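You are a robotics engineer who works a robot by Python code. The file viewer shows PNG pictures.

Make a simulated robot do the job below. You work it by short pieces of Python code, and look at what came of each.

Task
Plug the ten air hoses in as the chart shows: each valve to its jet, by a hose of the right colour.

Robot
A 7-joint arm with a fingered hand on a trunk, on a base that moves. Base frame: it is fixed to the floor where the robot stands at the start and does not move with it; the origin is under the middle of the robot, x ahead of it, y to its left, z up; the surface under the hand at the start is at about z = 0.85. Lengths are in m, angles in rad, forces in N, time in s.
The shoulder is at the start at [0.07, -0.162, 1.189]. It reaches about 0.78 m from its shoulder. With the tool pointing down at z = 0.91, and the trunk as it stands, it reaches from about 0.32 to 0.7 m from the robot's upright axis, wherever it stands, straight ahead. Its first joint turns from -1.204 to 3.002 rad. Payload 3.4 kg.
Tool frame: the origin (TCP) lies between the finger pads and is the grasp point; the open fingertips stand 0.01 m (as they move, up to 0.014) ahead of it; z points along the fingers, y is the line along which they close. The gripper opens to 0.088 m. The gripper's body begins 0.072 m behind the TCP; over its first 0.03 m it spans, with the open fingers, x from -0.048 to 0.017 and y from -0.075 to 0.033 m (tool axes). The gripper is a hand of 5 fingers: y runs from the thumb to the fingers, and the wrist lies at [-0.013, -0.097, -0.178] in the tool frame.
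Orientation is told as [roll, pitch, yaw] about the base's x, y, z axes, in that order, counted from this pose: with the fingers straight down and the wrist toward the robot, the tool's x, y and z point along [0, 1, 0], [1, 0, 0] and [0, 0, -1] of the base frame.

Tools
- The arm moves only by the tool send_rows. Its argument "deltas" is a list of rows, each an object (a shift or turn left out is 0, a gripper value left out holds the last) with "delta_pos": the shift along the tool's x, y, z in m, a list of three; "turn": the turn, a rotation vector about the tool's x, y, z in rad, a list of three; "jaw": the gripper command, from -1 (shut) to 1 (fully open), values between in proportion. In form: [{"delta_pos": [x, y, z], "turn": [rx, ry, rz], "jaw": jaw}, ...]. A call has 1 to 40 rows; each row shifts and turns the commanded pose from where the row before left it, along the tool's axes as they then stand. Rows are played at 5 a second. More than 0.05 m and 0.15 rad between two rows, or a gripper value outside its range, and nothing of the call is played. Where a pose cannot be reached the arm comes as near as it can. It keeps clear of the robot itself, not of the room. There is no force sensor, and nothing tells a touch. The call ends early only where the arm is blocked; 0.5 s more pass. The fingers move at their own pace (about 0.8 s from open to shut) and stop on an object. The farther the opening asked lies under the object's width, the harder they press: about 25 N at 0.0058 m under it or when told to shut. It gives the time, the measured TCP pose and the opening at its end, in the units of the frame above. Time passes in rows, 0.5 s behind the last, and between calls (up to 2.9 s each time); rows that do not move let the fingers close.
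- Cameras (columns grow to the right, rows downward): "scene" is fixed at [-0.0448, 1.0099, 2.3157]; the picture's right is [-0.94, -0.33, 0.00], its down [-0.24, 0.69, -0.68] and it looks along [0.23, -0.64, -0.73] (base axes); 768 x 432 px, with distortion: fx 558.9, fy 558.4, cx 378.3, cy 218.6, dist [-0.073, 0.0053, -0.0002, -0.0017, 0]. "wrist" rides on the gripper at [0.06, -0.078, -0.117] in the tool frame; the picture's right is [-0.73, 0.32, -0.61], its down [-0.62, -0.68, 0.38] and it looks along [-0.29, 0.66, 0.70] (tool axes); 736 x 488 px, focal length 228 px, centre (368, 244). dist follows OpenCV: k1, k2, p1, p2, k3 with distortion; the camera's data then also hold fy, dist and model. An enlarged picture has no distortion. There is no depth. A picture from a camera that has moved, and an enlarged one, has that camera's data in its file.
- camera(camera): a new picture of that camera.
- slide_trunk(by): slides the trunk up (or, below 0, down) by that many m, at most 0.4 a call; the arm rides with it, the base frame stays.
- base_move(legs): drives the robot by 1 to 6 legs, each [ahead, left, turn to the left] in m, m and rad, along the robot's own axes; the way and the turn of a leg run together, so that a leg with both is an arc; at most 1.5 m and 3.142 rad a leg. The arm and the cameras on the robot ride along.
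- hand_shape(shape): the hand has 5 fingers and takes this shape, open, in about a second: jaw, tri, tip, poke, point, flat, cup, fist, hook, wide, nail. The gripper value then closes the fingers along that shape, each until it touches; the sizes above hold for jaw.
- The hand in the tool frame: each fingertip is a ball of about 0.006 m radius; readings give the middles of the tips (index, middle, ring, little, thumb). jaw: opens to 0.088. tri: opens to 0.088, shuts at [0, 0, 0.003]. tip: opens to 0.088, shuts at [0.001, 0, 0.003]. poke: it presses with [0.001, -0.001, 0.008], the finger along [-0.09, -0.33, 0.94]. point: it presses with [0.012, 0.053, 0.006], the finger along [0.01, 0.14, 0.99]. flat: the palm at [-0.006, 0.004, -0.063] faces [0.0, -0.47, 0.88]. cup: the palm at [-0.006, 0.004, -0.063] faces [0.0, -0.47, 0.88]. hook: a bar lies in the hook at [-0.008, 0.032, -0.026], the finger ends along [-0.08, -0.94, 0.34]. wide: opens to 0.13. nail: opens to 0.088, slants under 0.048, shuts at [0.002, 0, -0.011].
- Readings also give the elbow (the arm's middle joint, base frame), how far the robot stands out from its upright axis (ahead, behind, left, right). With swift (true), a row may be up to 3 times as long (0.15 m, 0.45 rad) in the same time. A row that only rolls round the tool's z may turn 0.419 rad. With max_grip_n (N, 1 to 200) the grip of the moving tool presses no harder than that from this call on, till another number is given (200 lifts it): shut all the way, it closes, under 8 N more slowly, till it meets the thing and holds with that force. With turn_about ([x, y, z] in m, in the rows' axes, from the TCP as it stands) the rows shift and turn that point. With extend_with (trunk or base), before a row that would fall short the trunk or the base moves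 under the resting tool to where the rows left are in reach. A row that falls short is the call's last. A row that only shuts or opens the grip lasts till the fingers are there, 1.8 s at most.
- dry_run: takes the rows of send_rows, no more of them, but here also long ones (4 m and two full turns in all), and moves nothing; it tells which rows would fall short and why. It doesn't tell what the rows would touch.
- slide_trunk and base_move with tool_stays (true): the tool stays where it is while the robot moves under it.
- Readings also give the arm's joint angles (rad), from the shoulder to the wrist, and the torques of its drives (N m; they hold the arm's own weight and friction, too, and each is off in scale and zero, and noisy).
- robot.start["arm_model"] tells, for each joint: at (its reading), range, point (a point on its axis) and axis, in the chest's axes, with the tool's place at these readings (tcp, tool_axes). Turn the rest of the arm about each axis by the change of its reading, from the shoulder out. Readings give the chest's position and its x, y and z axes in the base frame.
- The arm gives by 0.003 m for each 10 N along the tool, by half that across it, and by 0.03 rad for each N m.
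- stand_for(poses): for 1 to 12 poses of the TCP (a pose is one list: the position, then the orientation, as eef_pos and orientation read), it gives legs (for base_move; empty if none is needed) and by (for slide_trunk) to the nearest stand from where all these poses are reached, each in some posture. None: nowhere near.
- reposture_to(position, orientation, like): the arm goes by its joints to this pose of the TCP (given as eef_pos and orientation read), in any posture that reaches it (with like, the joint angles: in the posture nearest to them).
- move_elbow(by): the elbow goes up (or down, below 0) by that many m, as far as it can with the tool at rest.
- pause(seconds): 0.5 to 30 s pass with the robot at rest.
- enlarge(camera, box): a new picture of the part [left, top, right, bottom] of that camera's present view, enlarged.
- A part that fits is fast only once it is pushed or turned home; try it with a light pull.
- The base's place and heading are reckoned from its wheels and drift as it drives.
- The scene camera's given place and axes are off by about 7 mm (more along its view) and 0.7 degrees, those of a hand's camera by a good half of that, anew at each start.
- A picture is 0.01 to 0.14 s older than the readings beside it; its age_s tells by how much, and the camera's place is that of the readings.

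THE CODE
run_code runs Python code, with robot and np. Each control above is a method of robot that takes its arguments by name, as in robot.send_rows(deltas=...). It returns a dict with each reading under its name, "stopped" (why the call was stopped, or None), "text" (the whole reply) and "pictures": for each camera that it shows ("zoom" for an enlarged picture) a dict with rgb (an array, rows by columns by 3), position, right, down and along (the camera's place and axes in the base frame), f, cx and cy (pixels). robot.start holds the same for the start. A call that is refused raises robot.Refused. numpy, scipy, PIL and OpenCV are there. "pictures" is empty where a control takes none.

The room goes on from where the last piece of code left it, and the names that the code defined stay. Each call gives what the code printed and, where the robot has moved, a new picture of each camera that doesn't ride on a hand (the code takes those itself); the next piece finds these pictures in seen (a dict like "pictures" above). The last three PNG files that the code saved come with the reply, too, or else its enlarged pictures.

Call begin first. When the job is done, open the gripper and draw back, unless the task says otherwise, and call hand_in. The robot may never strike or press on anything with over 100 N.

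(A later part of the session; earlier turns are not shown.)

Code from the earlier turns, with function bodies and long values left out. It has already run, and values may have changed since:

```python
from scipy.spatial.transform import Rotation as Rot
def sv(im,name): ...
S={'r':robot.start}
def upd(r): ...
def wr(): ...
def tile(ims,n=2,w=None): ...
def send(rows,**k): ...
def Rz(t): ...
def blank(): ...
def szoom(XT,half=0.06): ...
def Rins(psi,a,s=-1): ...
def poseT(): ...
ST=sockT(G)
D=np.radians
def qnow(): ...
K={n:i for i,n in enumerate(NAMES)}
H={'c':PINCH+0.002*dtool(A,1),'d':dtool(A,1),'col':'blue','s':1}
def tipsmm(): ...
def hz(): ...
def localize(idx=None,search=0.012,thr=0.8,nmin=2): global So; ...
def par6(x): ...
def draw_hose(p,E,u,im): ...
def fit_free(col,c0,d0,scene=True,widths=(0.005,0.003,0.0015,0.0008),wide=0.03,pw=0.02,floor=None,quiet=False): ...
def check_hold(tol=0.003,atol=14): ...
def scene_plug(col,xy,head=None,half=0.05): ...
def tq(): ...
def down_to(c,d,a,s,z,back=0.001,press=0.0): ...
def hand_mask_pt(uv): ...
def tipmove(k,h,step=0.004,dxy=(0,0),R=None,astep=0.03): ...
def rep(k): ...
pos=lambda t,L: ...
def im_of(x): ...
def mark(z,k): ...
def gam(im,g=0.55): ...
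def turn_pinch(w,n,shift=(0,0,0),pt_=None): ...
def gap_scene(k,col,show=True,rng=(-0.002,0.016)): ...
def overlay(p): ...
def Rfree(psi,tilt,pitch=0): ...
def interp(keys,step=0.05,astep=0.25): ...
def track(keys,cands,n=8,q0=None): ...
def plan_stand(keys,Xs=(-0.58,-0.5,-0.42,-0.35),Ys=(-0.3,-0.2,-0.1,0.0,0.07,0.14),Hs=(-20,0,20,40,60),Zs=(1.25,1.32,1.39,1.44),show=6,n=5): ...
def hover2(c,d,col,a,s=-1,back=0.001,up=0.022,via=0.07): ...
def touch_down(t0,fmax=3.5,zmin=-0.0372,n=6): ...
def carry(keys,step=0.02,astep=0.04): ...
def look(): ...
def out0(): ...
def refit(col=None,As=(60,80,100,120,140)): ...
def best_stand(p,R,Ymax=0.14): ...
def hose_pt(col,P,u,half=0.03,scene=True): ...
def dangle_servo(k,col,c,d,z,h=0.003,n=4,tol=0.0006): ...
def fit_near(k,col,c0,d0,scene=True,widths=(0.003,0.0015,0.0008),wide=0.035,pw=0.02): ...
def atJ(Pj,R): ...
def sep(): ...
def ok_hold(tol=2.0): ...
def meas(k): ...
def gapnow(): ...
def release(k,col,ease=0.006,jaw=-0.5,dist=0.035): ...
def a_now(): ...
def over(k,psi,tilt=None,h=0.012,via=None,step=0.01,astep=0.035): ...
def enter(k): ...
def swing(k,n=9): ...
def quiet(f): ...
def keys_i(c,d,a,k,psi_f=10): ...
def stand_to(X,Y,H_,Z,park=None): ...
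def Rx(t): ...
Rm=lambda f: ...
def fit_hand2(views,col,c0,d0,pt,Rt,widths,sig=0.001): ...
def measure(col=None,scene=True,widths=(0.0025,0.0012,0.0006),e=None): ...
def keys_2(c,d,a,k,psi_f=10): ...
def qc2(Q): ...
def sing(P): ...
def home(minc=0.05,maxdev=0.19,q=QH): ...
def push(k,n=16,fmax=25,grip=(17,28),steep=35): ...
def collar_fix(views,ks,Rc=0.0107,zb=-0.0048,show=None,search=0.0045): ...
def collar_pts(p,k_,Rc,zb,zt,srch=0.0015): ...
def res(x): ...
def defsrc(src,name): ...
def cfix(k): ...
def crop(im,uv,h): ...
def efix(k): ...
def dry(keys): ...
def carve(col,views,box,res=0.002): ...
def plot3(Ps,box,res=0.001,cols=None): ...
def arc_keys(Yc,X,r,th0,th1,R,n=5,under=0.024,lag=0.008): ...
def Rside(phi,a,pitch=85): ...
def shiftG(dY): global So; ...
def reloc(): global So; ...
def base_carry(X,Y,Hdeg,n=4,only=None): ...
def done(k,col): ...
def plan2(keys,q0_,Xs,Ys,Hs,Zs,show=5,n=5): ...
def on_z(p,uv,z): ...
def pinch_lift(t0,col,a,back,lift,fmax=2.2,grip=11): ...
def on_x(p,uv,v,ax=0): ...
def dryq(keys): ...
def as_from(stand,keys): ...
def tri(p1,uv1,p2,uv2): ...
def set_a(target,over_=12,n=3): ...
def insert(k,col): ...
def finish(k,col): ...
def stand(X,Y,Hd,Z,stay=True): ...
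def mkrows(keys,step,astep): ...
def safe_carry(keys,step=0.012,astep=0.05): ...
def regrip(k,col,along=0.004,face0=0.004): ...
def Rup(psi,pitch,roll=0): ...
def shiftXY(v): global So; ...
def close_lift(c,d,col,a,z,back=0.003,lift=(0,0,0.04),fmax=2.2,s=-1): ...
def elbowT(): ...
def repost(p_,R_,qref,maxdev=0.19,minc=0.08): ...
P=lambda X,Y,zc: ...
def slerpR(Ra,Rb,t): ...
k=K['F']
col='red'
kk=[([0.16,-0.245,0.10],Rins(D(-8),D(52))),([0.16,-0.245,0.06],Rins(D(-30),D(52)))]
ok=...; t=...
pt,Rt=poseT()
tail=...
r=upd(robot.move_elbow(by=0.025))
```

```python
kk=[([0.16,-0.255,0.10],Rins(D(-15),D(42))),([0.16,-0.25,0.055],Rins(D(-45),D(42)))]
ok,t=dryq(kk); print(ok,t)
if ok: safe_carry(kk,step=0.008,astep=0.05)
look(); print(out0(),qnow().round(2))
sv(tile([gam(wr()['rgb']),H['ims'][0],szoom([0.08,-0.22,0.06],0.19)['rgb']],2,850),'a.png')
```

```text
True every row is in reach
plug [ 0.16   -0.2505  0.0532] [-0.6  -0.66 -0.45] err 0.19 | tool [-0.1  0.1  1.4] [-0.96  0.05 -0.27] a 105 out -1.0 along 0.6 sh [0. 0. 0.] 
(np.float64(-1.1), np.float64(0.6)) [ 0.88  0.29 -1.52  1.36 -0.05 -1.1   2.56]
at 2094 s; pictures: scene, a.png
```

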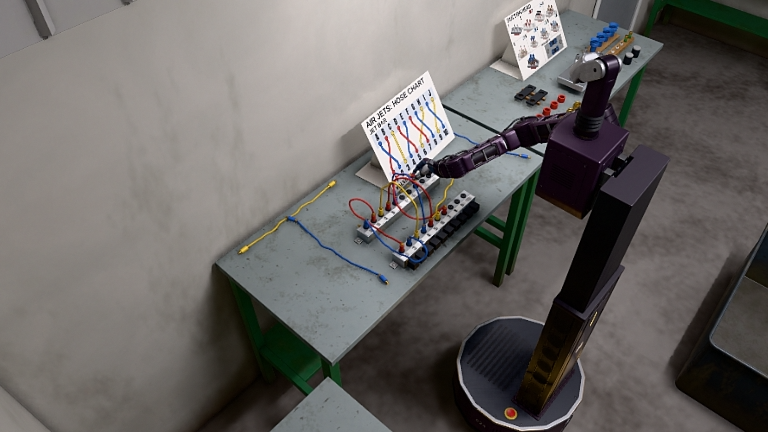

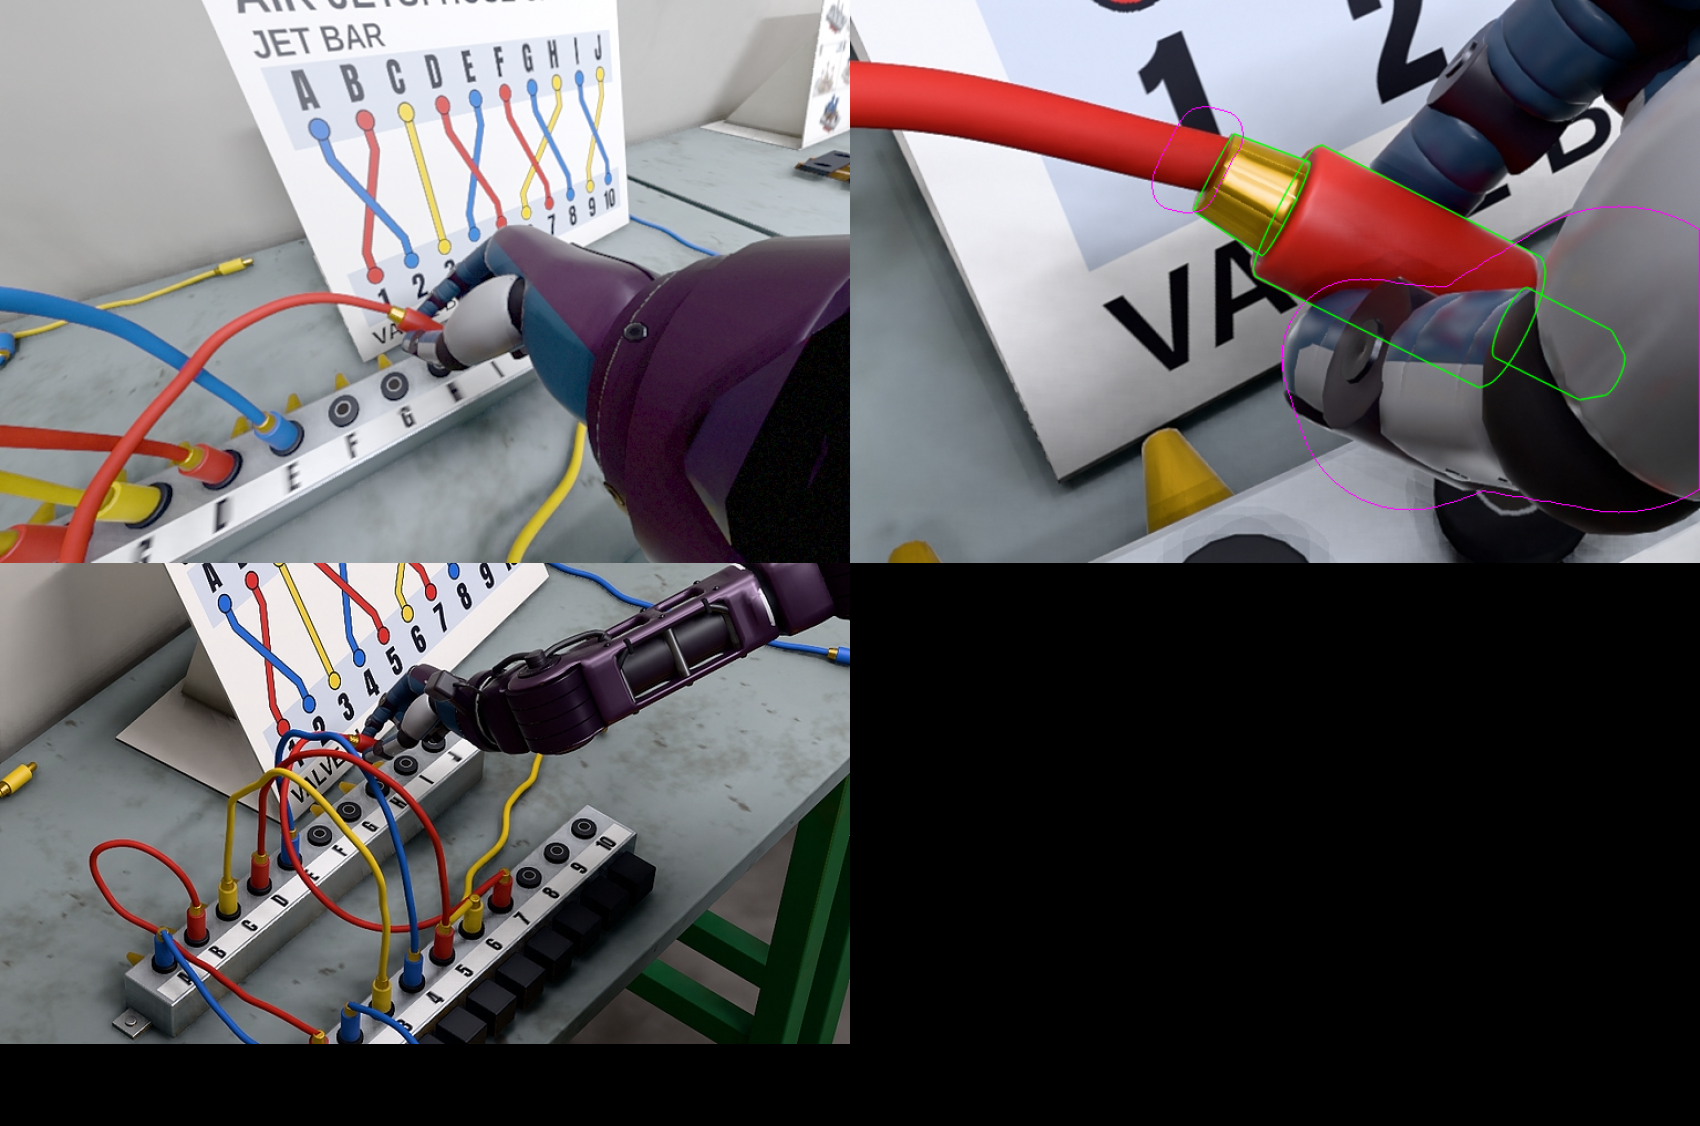

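```python
pt,Rt=poseT(); R1=Rup(-20,88,0)
kk=[([0.16,-0.29,0.11],slerpR(Rt,R1,0.35)),([0.155,-0.37,0.17],slerpR(Rt,R1,0.8)),([0.15,-0.46,0.19],R1)]
def Rover(phi,a_,pitch):
    "hose over the thumb: plug heading phi, pitch 90 = level, 0 = upright"
    return Rz(D(phi))@Rot.from_rotvec([0,-D(pitch),0]).as_matrix()@Rins(0,D(a_))
print((Rover(-60,40,90)-Rup(-20,90,0)).round(2))
kE=[([0.15,-0.43,0.20],Rover(-54,45,65)),([0.15,-0.36,0.17],Rover(-42,45,35)),([0.16,-0.28,0.11],Rover(-18,45,12)),([0.16,-0.215,0.06],Rover(3,45,0)),(ST[k]+[0,0,0.03],Rins(D(10),D(45))),(ST[k]+[0,0,0.01],Rins(D(10),D(33)))]
ok,t=dryq(kk); print(ok,t); print(dryq(kk+kE))
if ok: safe_carry(kk,step=0.01,astep=0.05)
look(); print(out0(),qnow().round(2))
sv(tile([gam(wr()['rgb']),H['ims'][0],szoom([0.08,-0.33,0.1],0.24)['rgb']],2,850),'a.png')
```

```text
[[-0. -0.  0.]
 [ 0. -0.  0.]
 [ 0.  0.  0.]]
True every row is in reach
(True, 'every row is in reach')
plug [ 0.155  -0.4609  0.1909] [-0.53 -0.84  0.09] err 0.45 | tool [-2.4  3.8  6.4] [-0.97  0.08 -0.22] a 102 out 4.3 along 2.1 sh [0. 0. 0.] 
(np.float64(-1.5), np.float64(0.3)) [ 0.34  0.37 -0.76  1.24 -1.89 -1.22  2.24]
at 2102 s; pictures: scene, a.png
```

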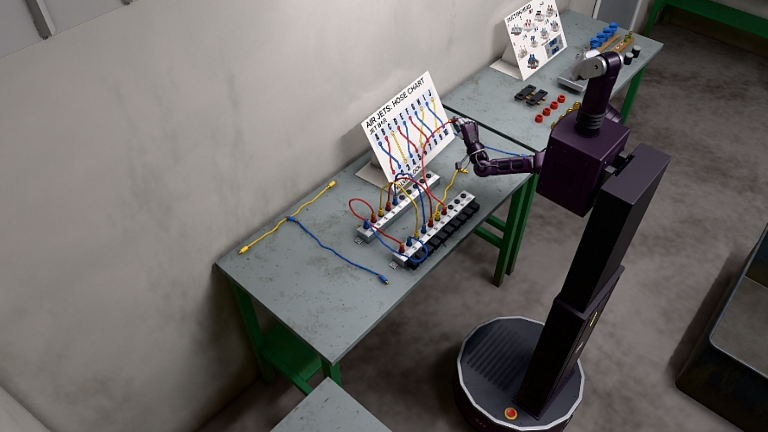

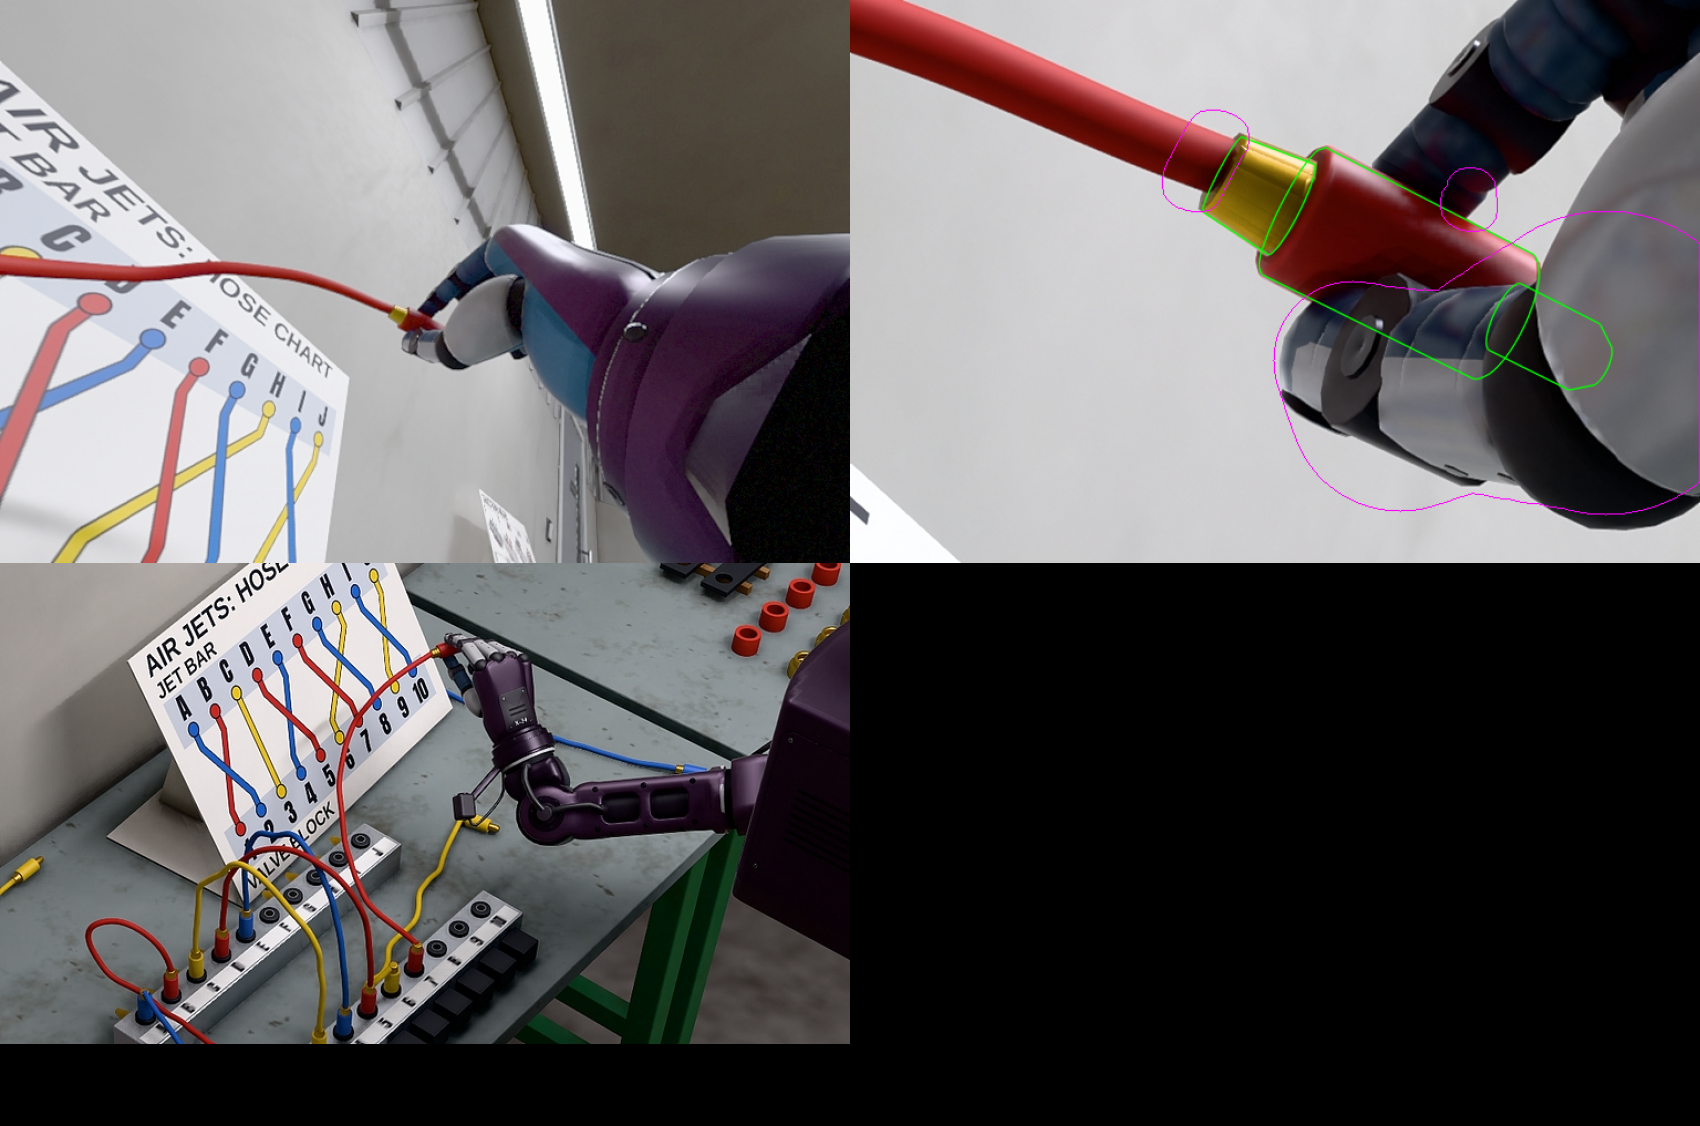

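```python
for p_,ps in (([0.155,-0.515,0.19],-30),([0.16,-0.535,0.19],-38)):
    kk=[(p_,Rup(ps,88,0))]
    ok,t=dryq(kk); print(ok,t)
    if not ok: break
    safe_carry(kk,step=0.006,astep=0.04)
    refit(As=(a_now()+np.array([-45,-30,-15,0]))); print(qnow().round(2),'chord %.3f'%np.linalg.norm(H['cw']-0.021*H['dw']-ST[K['7']]-[0,0,0.034]))
    if a_now()<55: break
sv(tile([H['ims'][0],szoom([0.08,-0.37,0.1],0.24)['rgb']],2,850),'a.png')
```

```text
True every row is in reach
plug [ 0.1566 -0.518   0.1915] [-0.25 -0.97  0.06] err 0.36 | tool [-2.1  2.2  4.9] [-0.96  0.08  0.27] a 74 out 1.7 along 3.1 sh [0. 0. 0.] 
(np.float64(-0.9), np.float64(0.6))
[ 0.32  0.32 -0.57  1.14 -1.94 -1.22  2.23] chord 0.352
True every row is in reach
plug [ 0.1651 -0.5383  0.1871] [ 0.03 -1.    0.03] err 0.25 | tool [-2.3  1.6  5.2] [-0.77  0.04  0.63] a 51 out 0.5 along 3.8 sh [0. 0. 0.] 
(np.float64(-0.6), np.float64(1.4))
[ 0.37  0.23 -0.47  1.   -2.01 -1.26  2.22] chord 0.367
at 2111 s; pictures: scene, a.png
```

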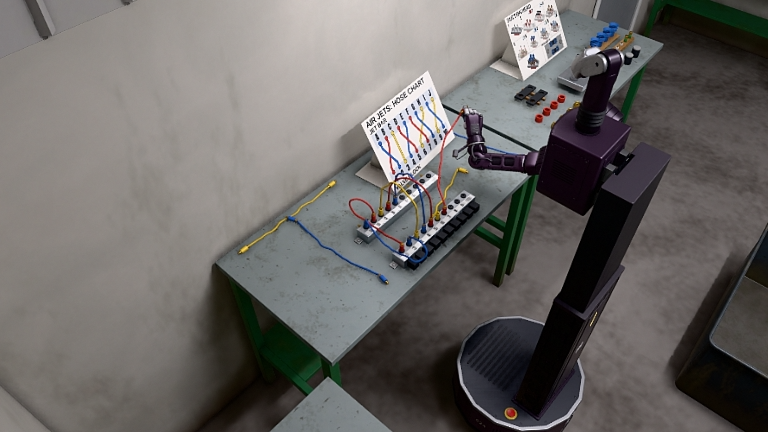

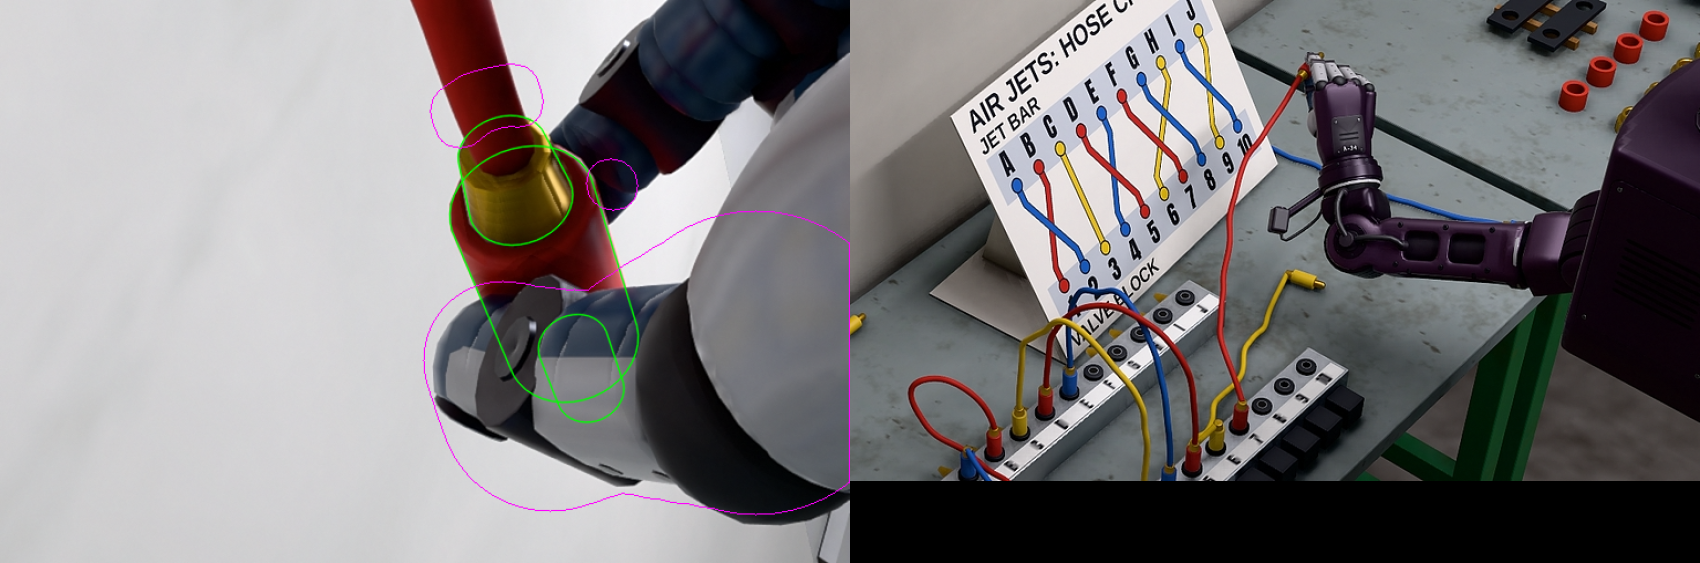

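```python
kk=[([0.16,-0.535,0.19],Rup(-47,88,0))]
ok,t=dryq(kk); print(ok,t)
if ok: safe_carry(kk,step=0.006,astep=0.04)
refit(As=(a_now()+np.array([-20,-10,0])))
send([{'jaw':-1}],max_grip_n=21)
kE=[([0.16,-0.52,0.20],Rover(-72,45,70)),([0.155,-0.47,0.20],Rover(-58,45,45))]
rest=[([0.15,-0.38,0.16],Rover(-42,45,25)),([0.16,-0.28,0.11],Rover(-18,45,10)),([0.16,-0.215,0.06],Rover(3,45,0)),(ST[k]+[0,0,0.03],Rins(D(10),D(45))),(ST[k]+[0,0,0.01],Rins(D(10),D(33)))]
ok,t=dryq(kE+rest); print(ok,t)
if ok: safe_carry(kE,step=0.008,astep=0.05)
refit(As=(a_now()+np.array([-10,0,15,30]))); print(qnow().round(2))
sv(tile([H['ims'][0],szoom([0.08,-0.35,0.12],0.24)['rgb'],gam(wr()['rgb'])],2,850),'a.png')
```

```text
True every row is in reach
plug [ 0.1631 -0.5404  0.1902] [ 0.23 -0.97  0.  ] err 0.30 | tool [-1.2  1.   4.4] [-0.49  0.04  0.87] a 29 out -0.4 along 2.4 sh [0. 0. 0.] 
(np.float64(-0.5), np.float64(0.8))
True every row is in reach
plug [ 0.1581 -0.4712  0.1978] [ 0.63 -0.39 -0.67] err 0.28 | tool [-0.2  1.4  4.8] [-0.43 -0.    0.9 ] a 26 out 0.5 along 2.3 sh [0. 0. 0.] 
(np.float64(0.6), np.float64(0.0))
[ 0.14  0.21 -0.27  1.74 -1.09 -0.73  1.76]
at 2124 s; pictures: scene, a.png
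```

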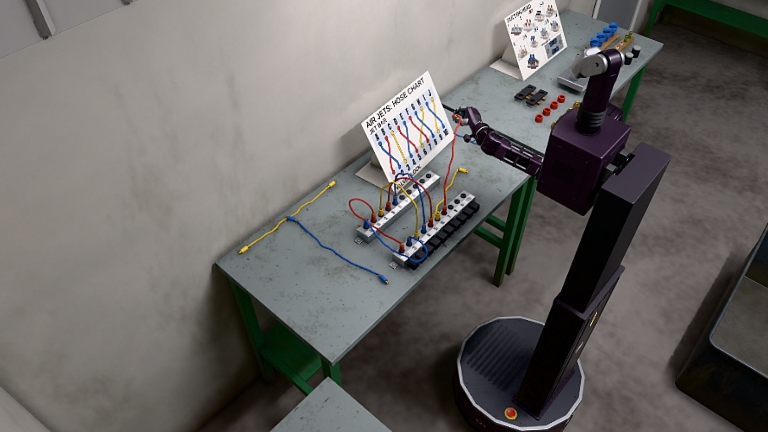

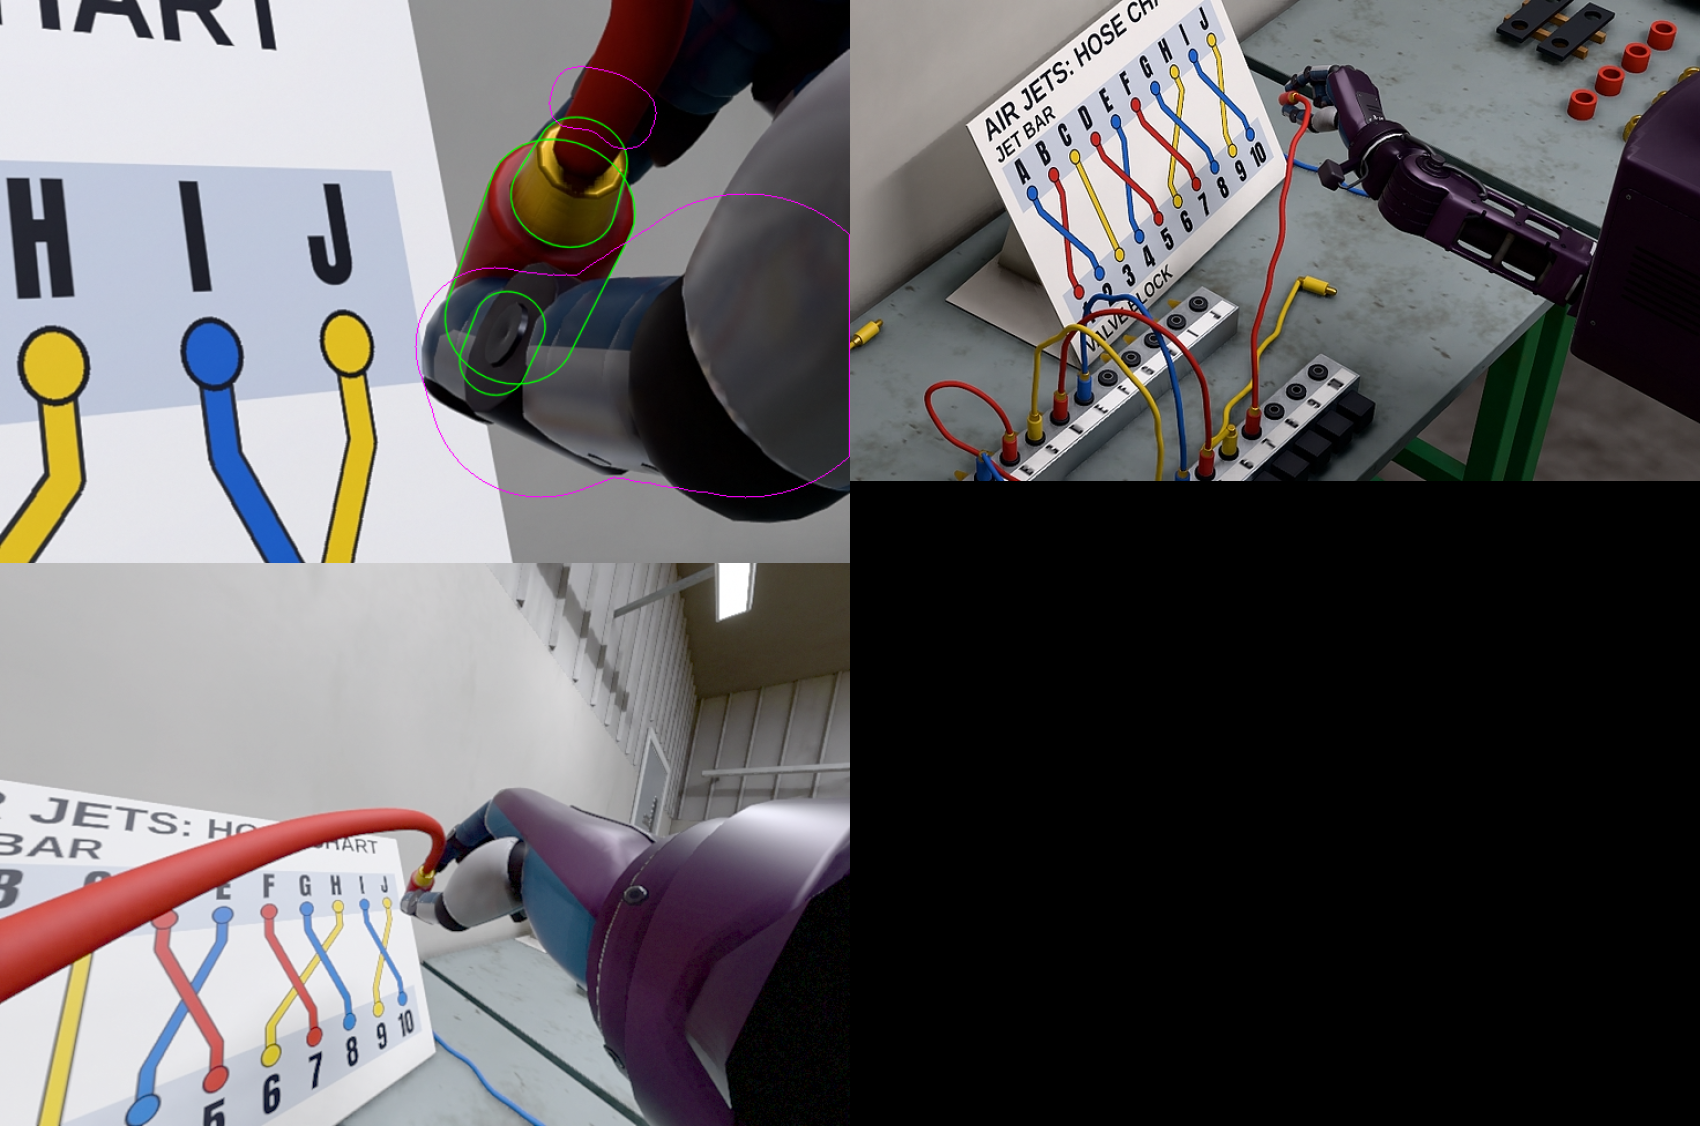

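```python
rest=[([0.15,-0.39,0.165],Rover(-44,30,28)),([0.16,-0.29,0.115],Rover(-20,28,12))]
tail=[([0.16,-0.215,0.06],Rover(3,30,0)),(ST[k]+[0,0,0.03],Rins(D(5),D(30))),(ST[k]+[0,0,0.01],Rins(D(5),D(30)))]
ok,t=dryq(rest+tail); print(ok,t)
if ok: safe_carry(rest,step=0.008,astep=0.05)
refit(As=(a_now()+np.array([-10,0,15,30]))); print(qnow().round(2))
sv(tile([H['ims'][0],szoom([0.08,-0.28,0.1],0.22)['rgb'],gam(wr()['rgb'])],2,850),'a.png')
```

```text
True every row is in reach
plug [ 0.1619 -0.2901  0.1102] [ 0.17 -0.16 -0.97] err 0.29 | tool [-0.8  2.   4.9] [-0.55  0.01  0.84] a 33 out 0.4 along 2.7 sh [0. 0. 0.] 
(np.float64(0.0), np.float64(-0.5))
[ 0.43  0.22 -0.61  1.58 -0.07 -0.96  1.18]
at 2129 s; pictures: scene, a.png
```

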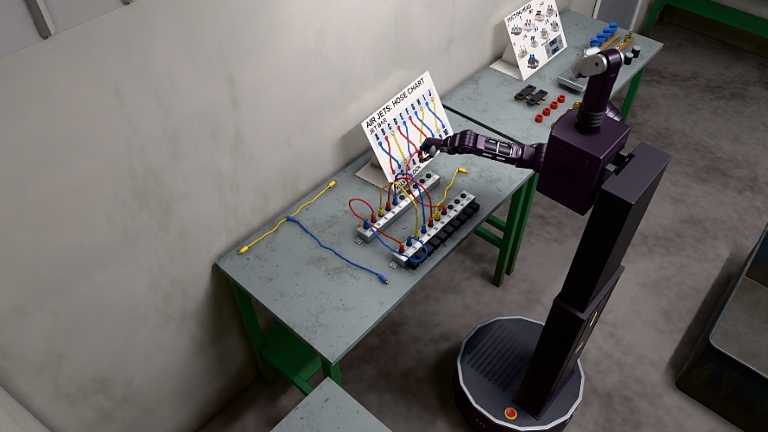

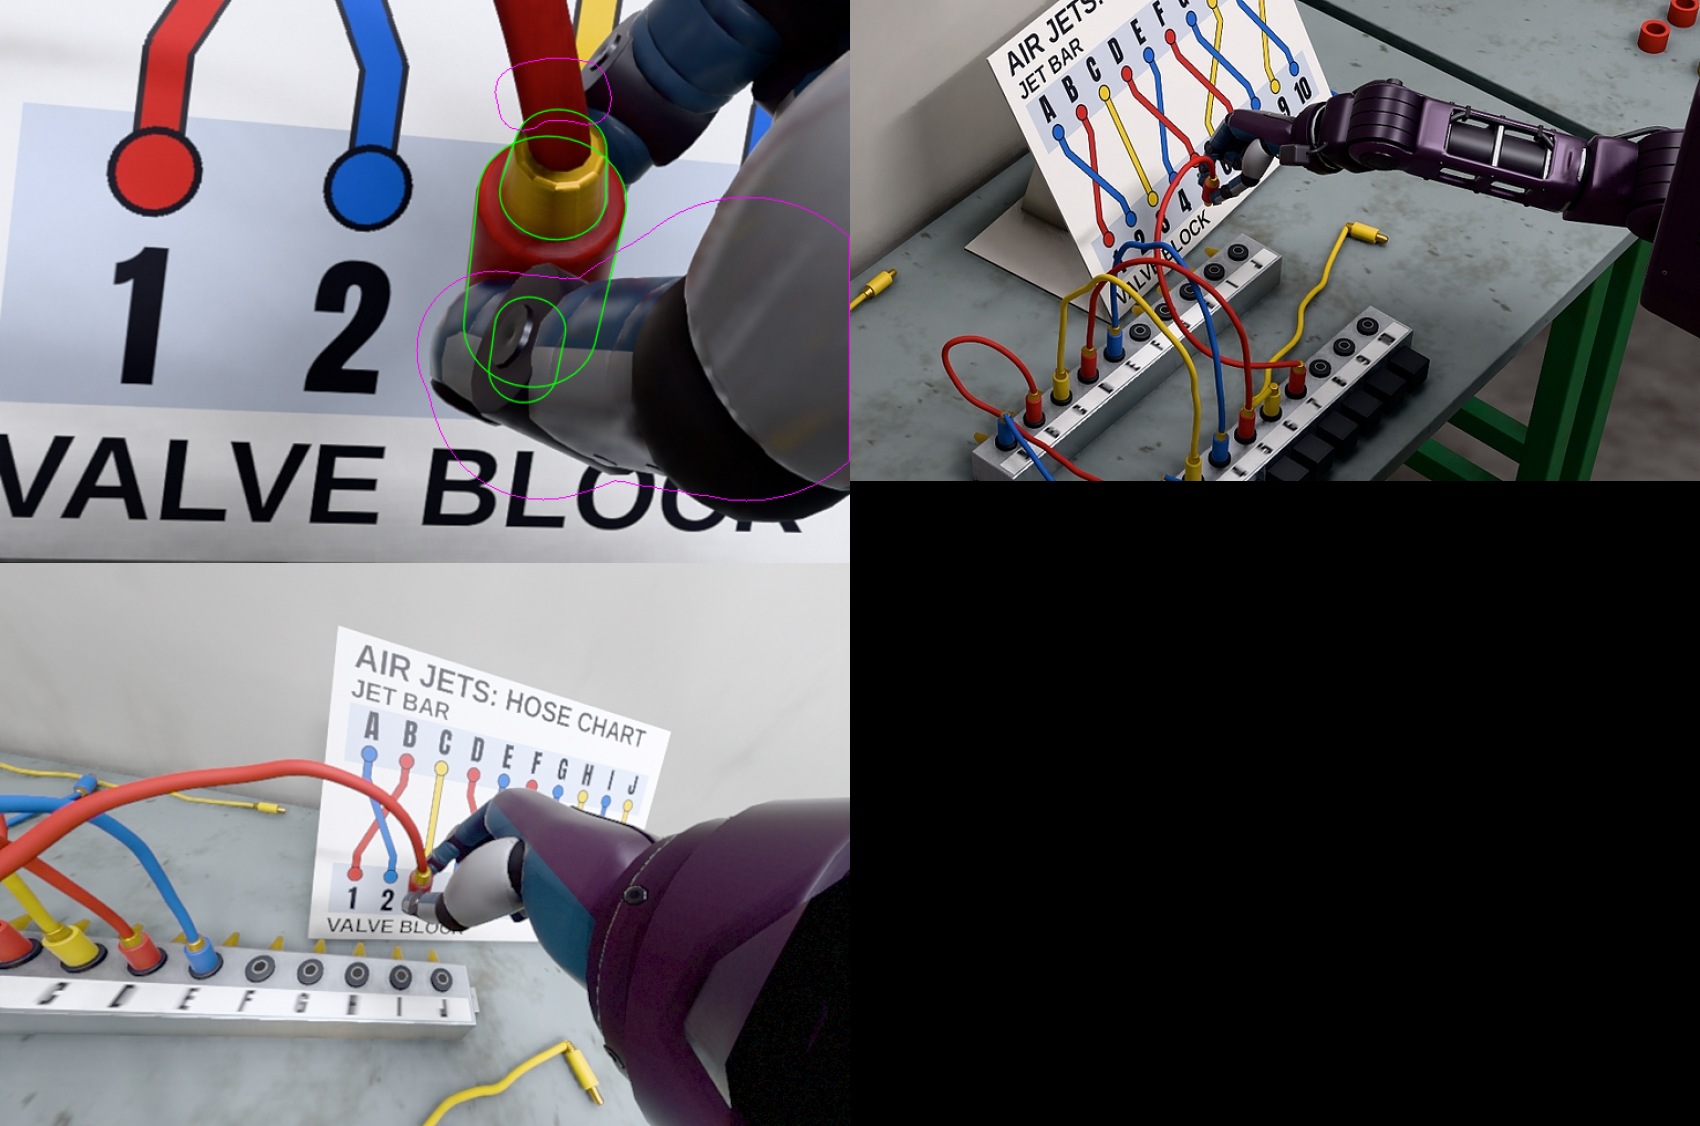

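```python
p=localize()
over(k,-5,40,via=[([0.16,-0.235,0.065],Rover(-12,36,3))],step=0.008)
print(out0())
sv(tile(H['ims'][:2]+[gam(wr()['rgb']),szoom([0.08,-0.2,0.06],0.18)['rgb']],2,800),'a.png')
```

```text
localized ['F', 'G', 'H', 'I', 'J'] res 0.01 shift [ 1.5  0.6 -0. ] turn [-0.1 -0.  -1.7]
3 rows every row is in reach
fingertips at the last pose, as now be
plug [ 0.1575 -0.1913  0.0481] [-0.02  0.12 -0.99] err 0.25 | tool [-0.6  1.7  4.8] [-0.55 -0.03  0.84] a 33 out 0.5 along 2.4 sh [0. 0. 0.] 
(np.float64(0.2), np.float64(-0.2))
plug [ 0.1588 -0.1919  0.0482] [ 0.02  0.13 -0.99] err 0.33 | tool [-0.4  2.   4.6] [-0.54  0.02  0.84] a 32 out 0.6 along 2.2 sh [ 0.2 -0.1 -0.1] e
   tip ball [ 0.4 -0.4 26.9] tilt 7.6 gap 35.3 tips [[0.3, 12.3, 4.2], [0.8, -10.2, 3.3]]
(np.float64(0.2), np.float64(-1.0))
at 2133 s; pictures: scene, a.png
```

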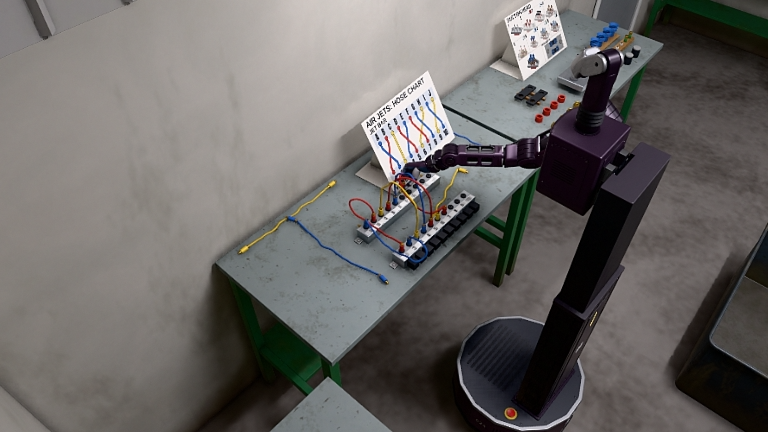

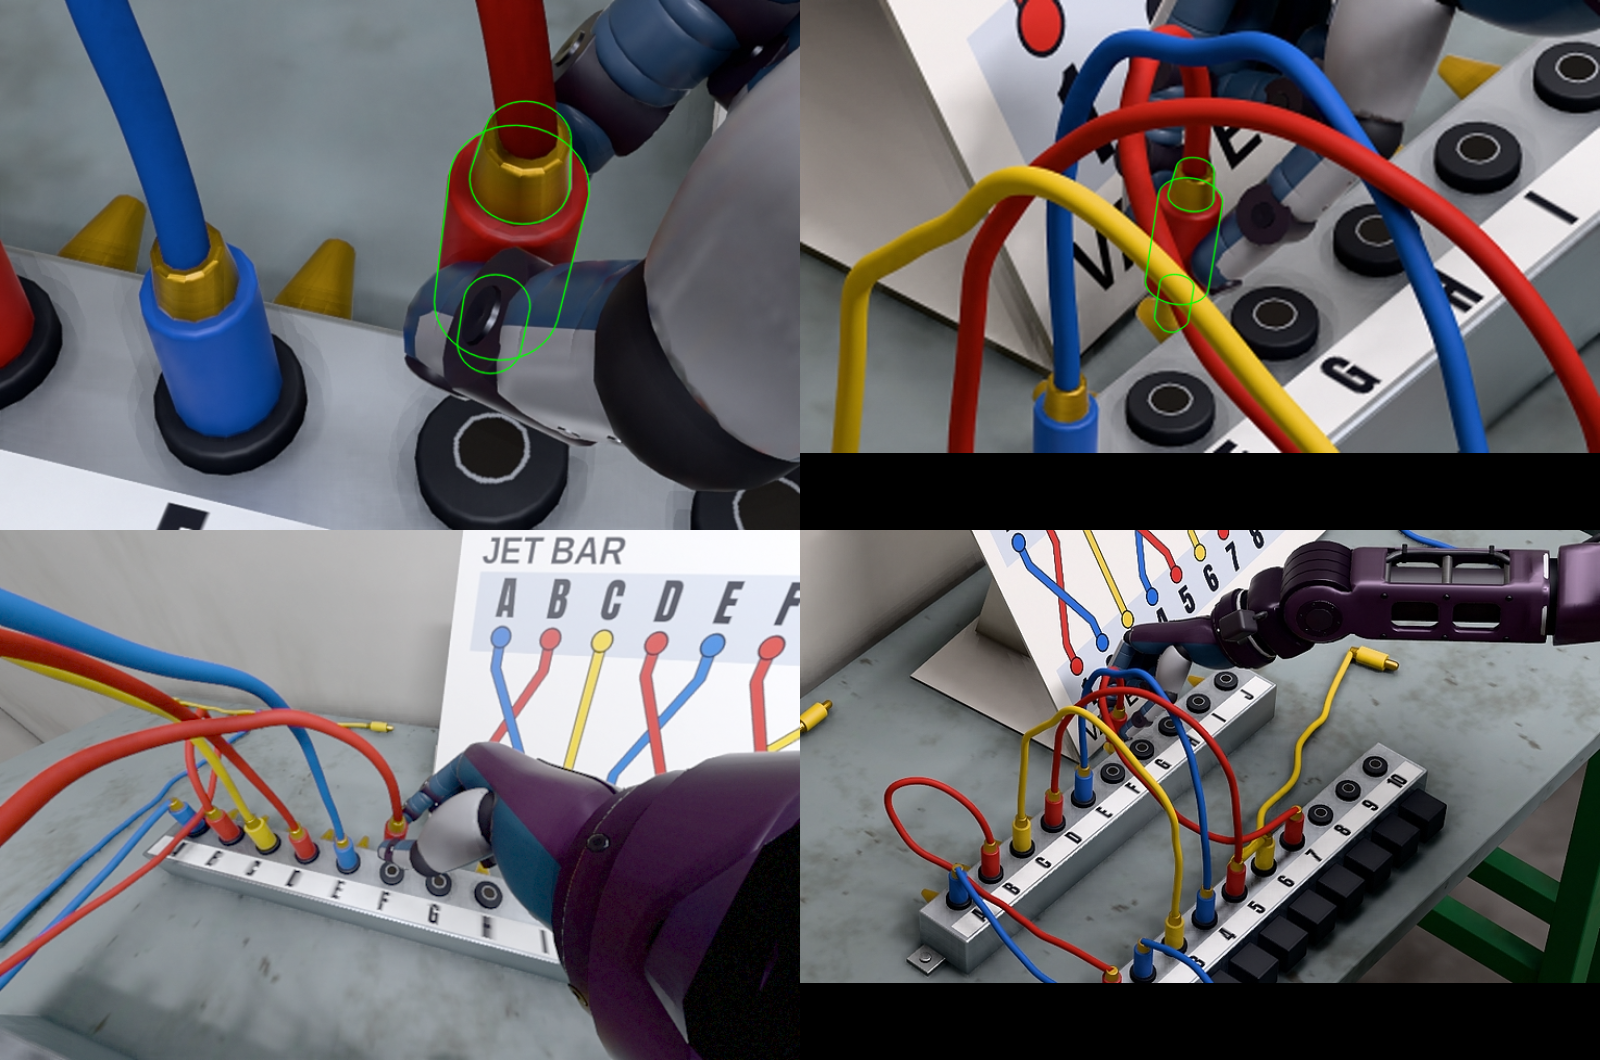

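```python
tipmove(k,0.016,R=Rins(D(-5),D(34)),step=0.005); meas(k)
S['h0']=0.0075
ok=insert(k,col); print(ok)
sv(tile(H['ims'][:2],2,800),'a.png')
```

```text
Traceback (most recent call last):
  File "code375", line 1, in <module>
    tipmove(k,0.016,R=Rins(D(-5),D(34)),step=0.005); meas(k)
                                                     ~~~~^^^
  File "code154", line 8, in meas
    if sep()<0.017: raise RuntimeError('plug lost')
                    ^^^^^^^^^^^^^^^^^^^^^^^^^^^^^^^
RuntimeError: plug lost
at 2135 s; pictures: scene
```

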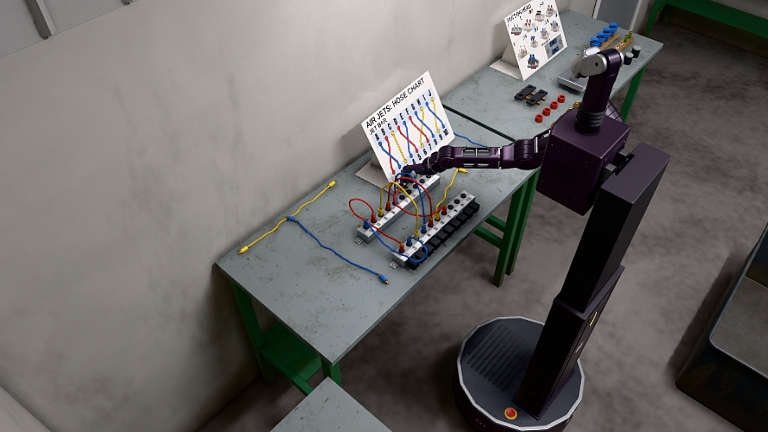

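```python
print(tipsmm(),sep(),poseT()[0].round(4))
pt,Rt=poseT()
sv(tile([gam(hz()['rgb']),szoom(pt,0.05)['rgb'],gam(wr()['rgb']),szoom([0.1,-0.2,0.03],0.16)['rgb']],2,850),'a.png')
```

```text
[[0.6, 6.7, 4.4], [-6.7, -2.6, -40.3], [-0.6, -5.1, 3.4]] 0.01190294081309321 [ 0.1572 -0.1896  0.0398]
at 2135 s; pictures: a.png
```

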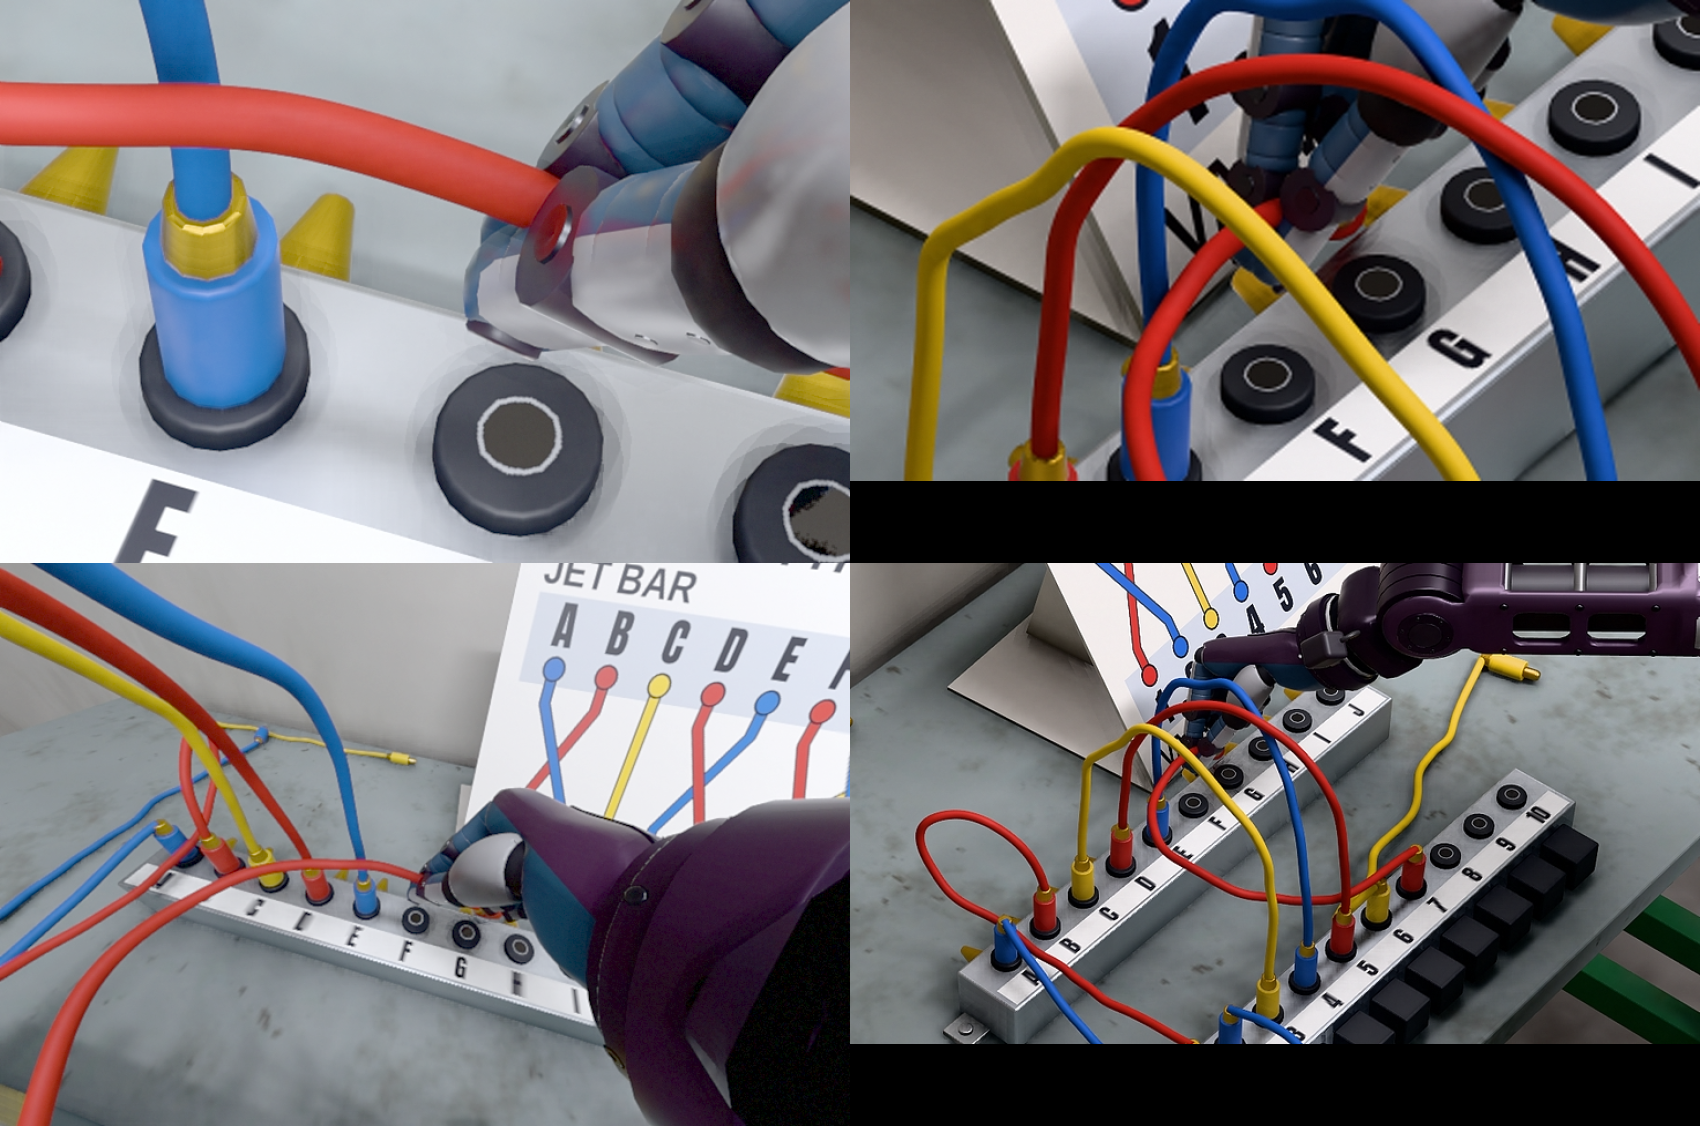

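```python
send([{'jaw':-1}],max_grip_n=8)
pt,Rt=poseT()
safe_carry([(pt+[0,-0.005,0.03],None),([0.155,-0.27,0.08],Rins(D(-5),D(25)))],step=0.007)
pt,Rt=poseT()
sv(tile([gam(hz()['rgb']),szoom(pt,0.07)['rgb'],gam(wr()['rgb']),szoom([0.1,-0.25,0.03],0.18)['rgb']],2,850),'a.png')
```

```text
at 2141 s; pictures: scene, a.png
```

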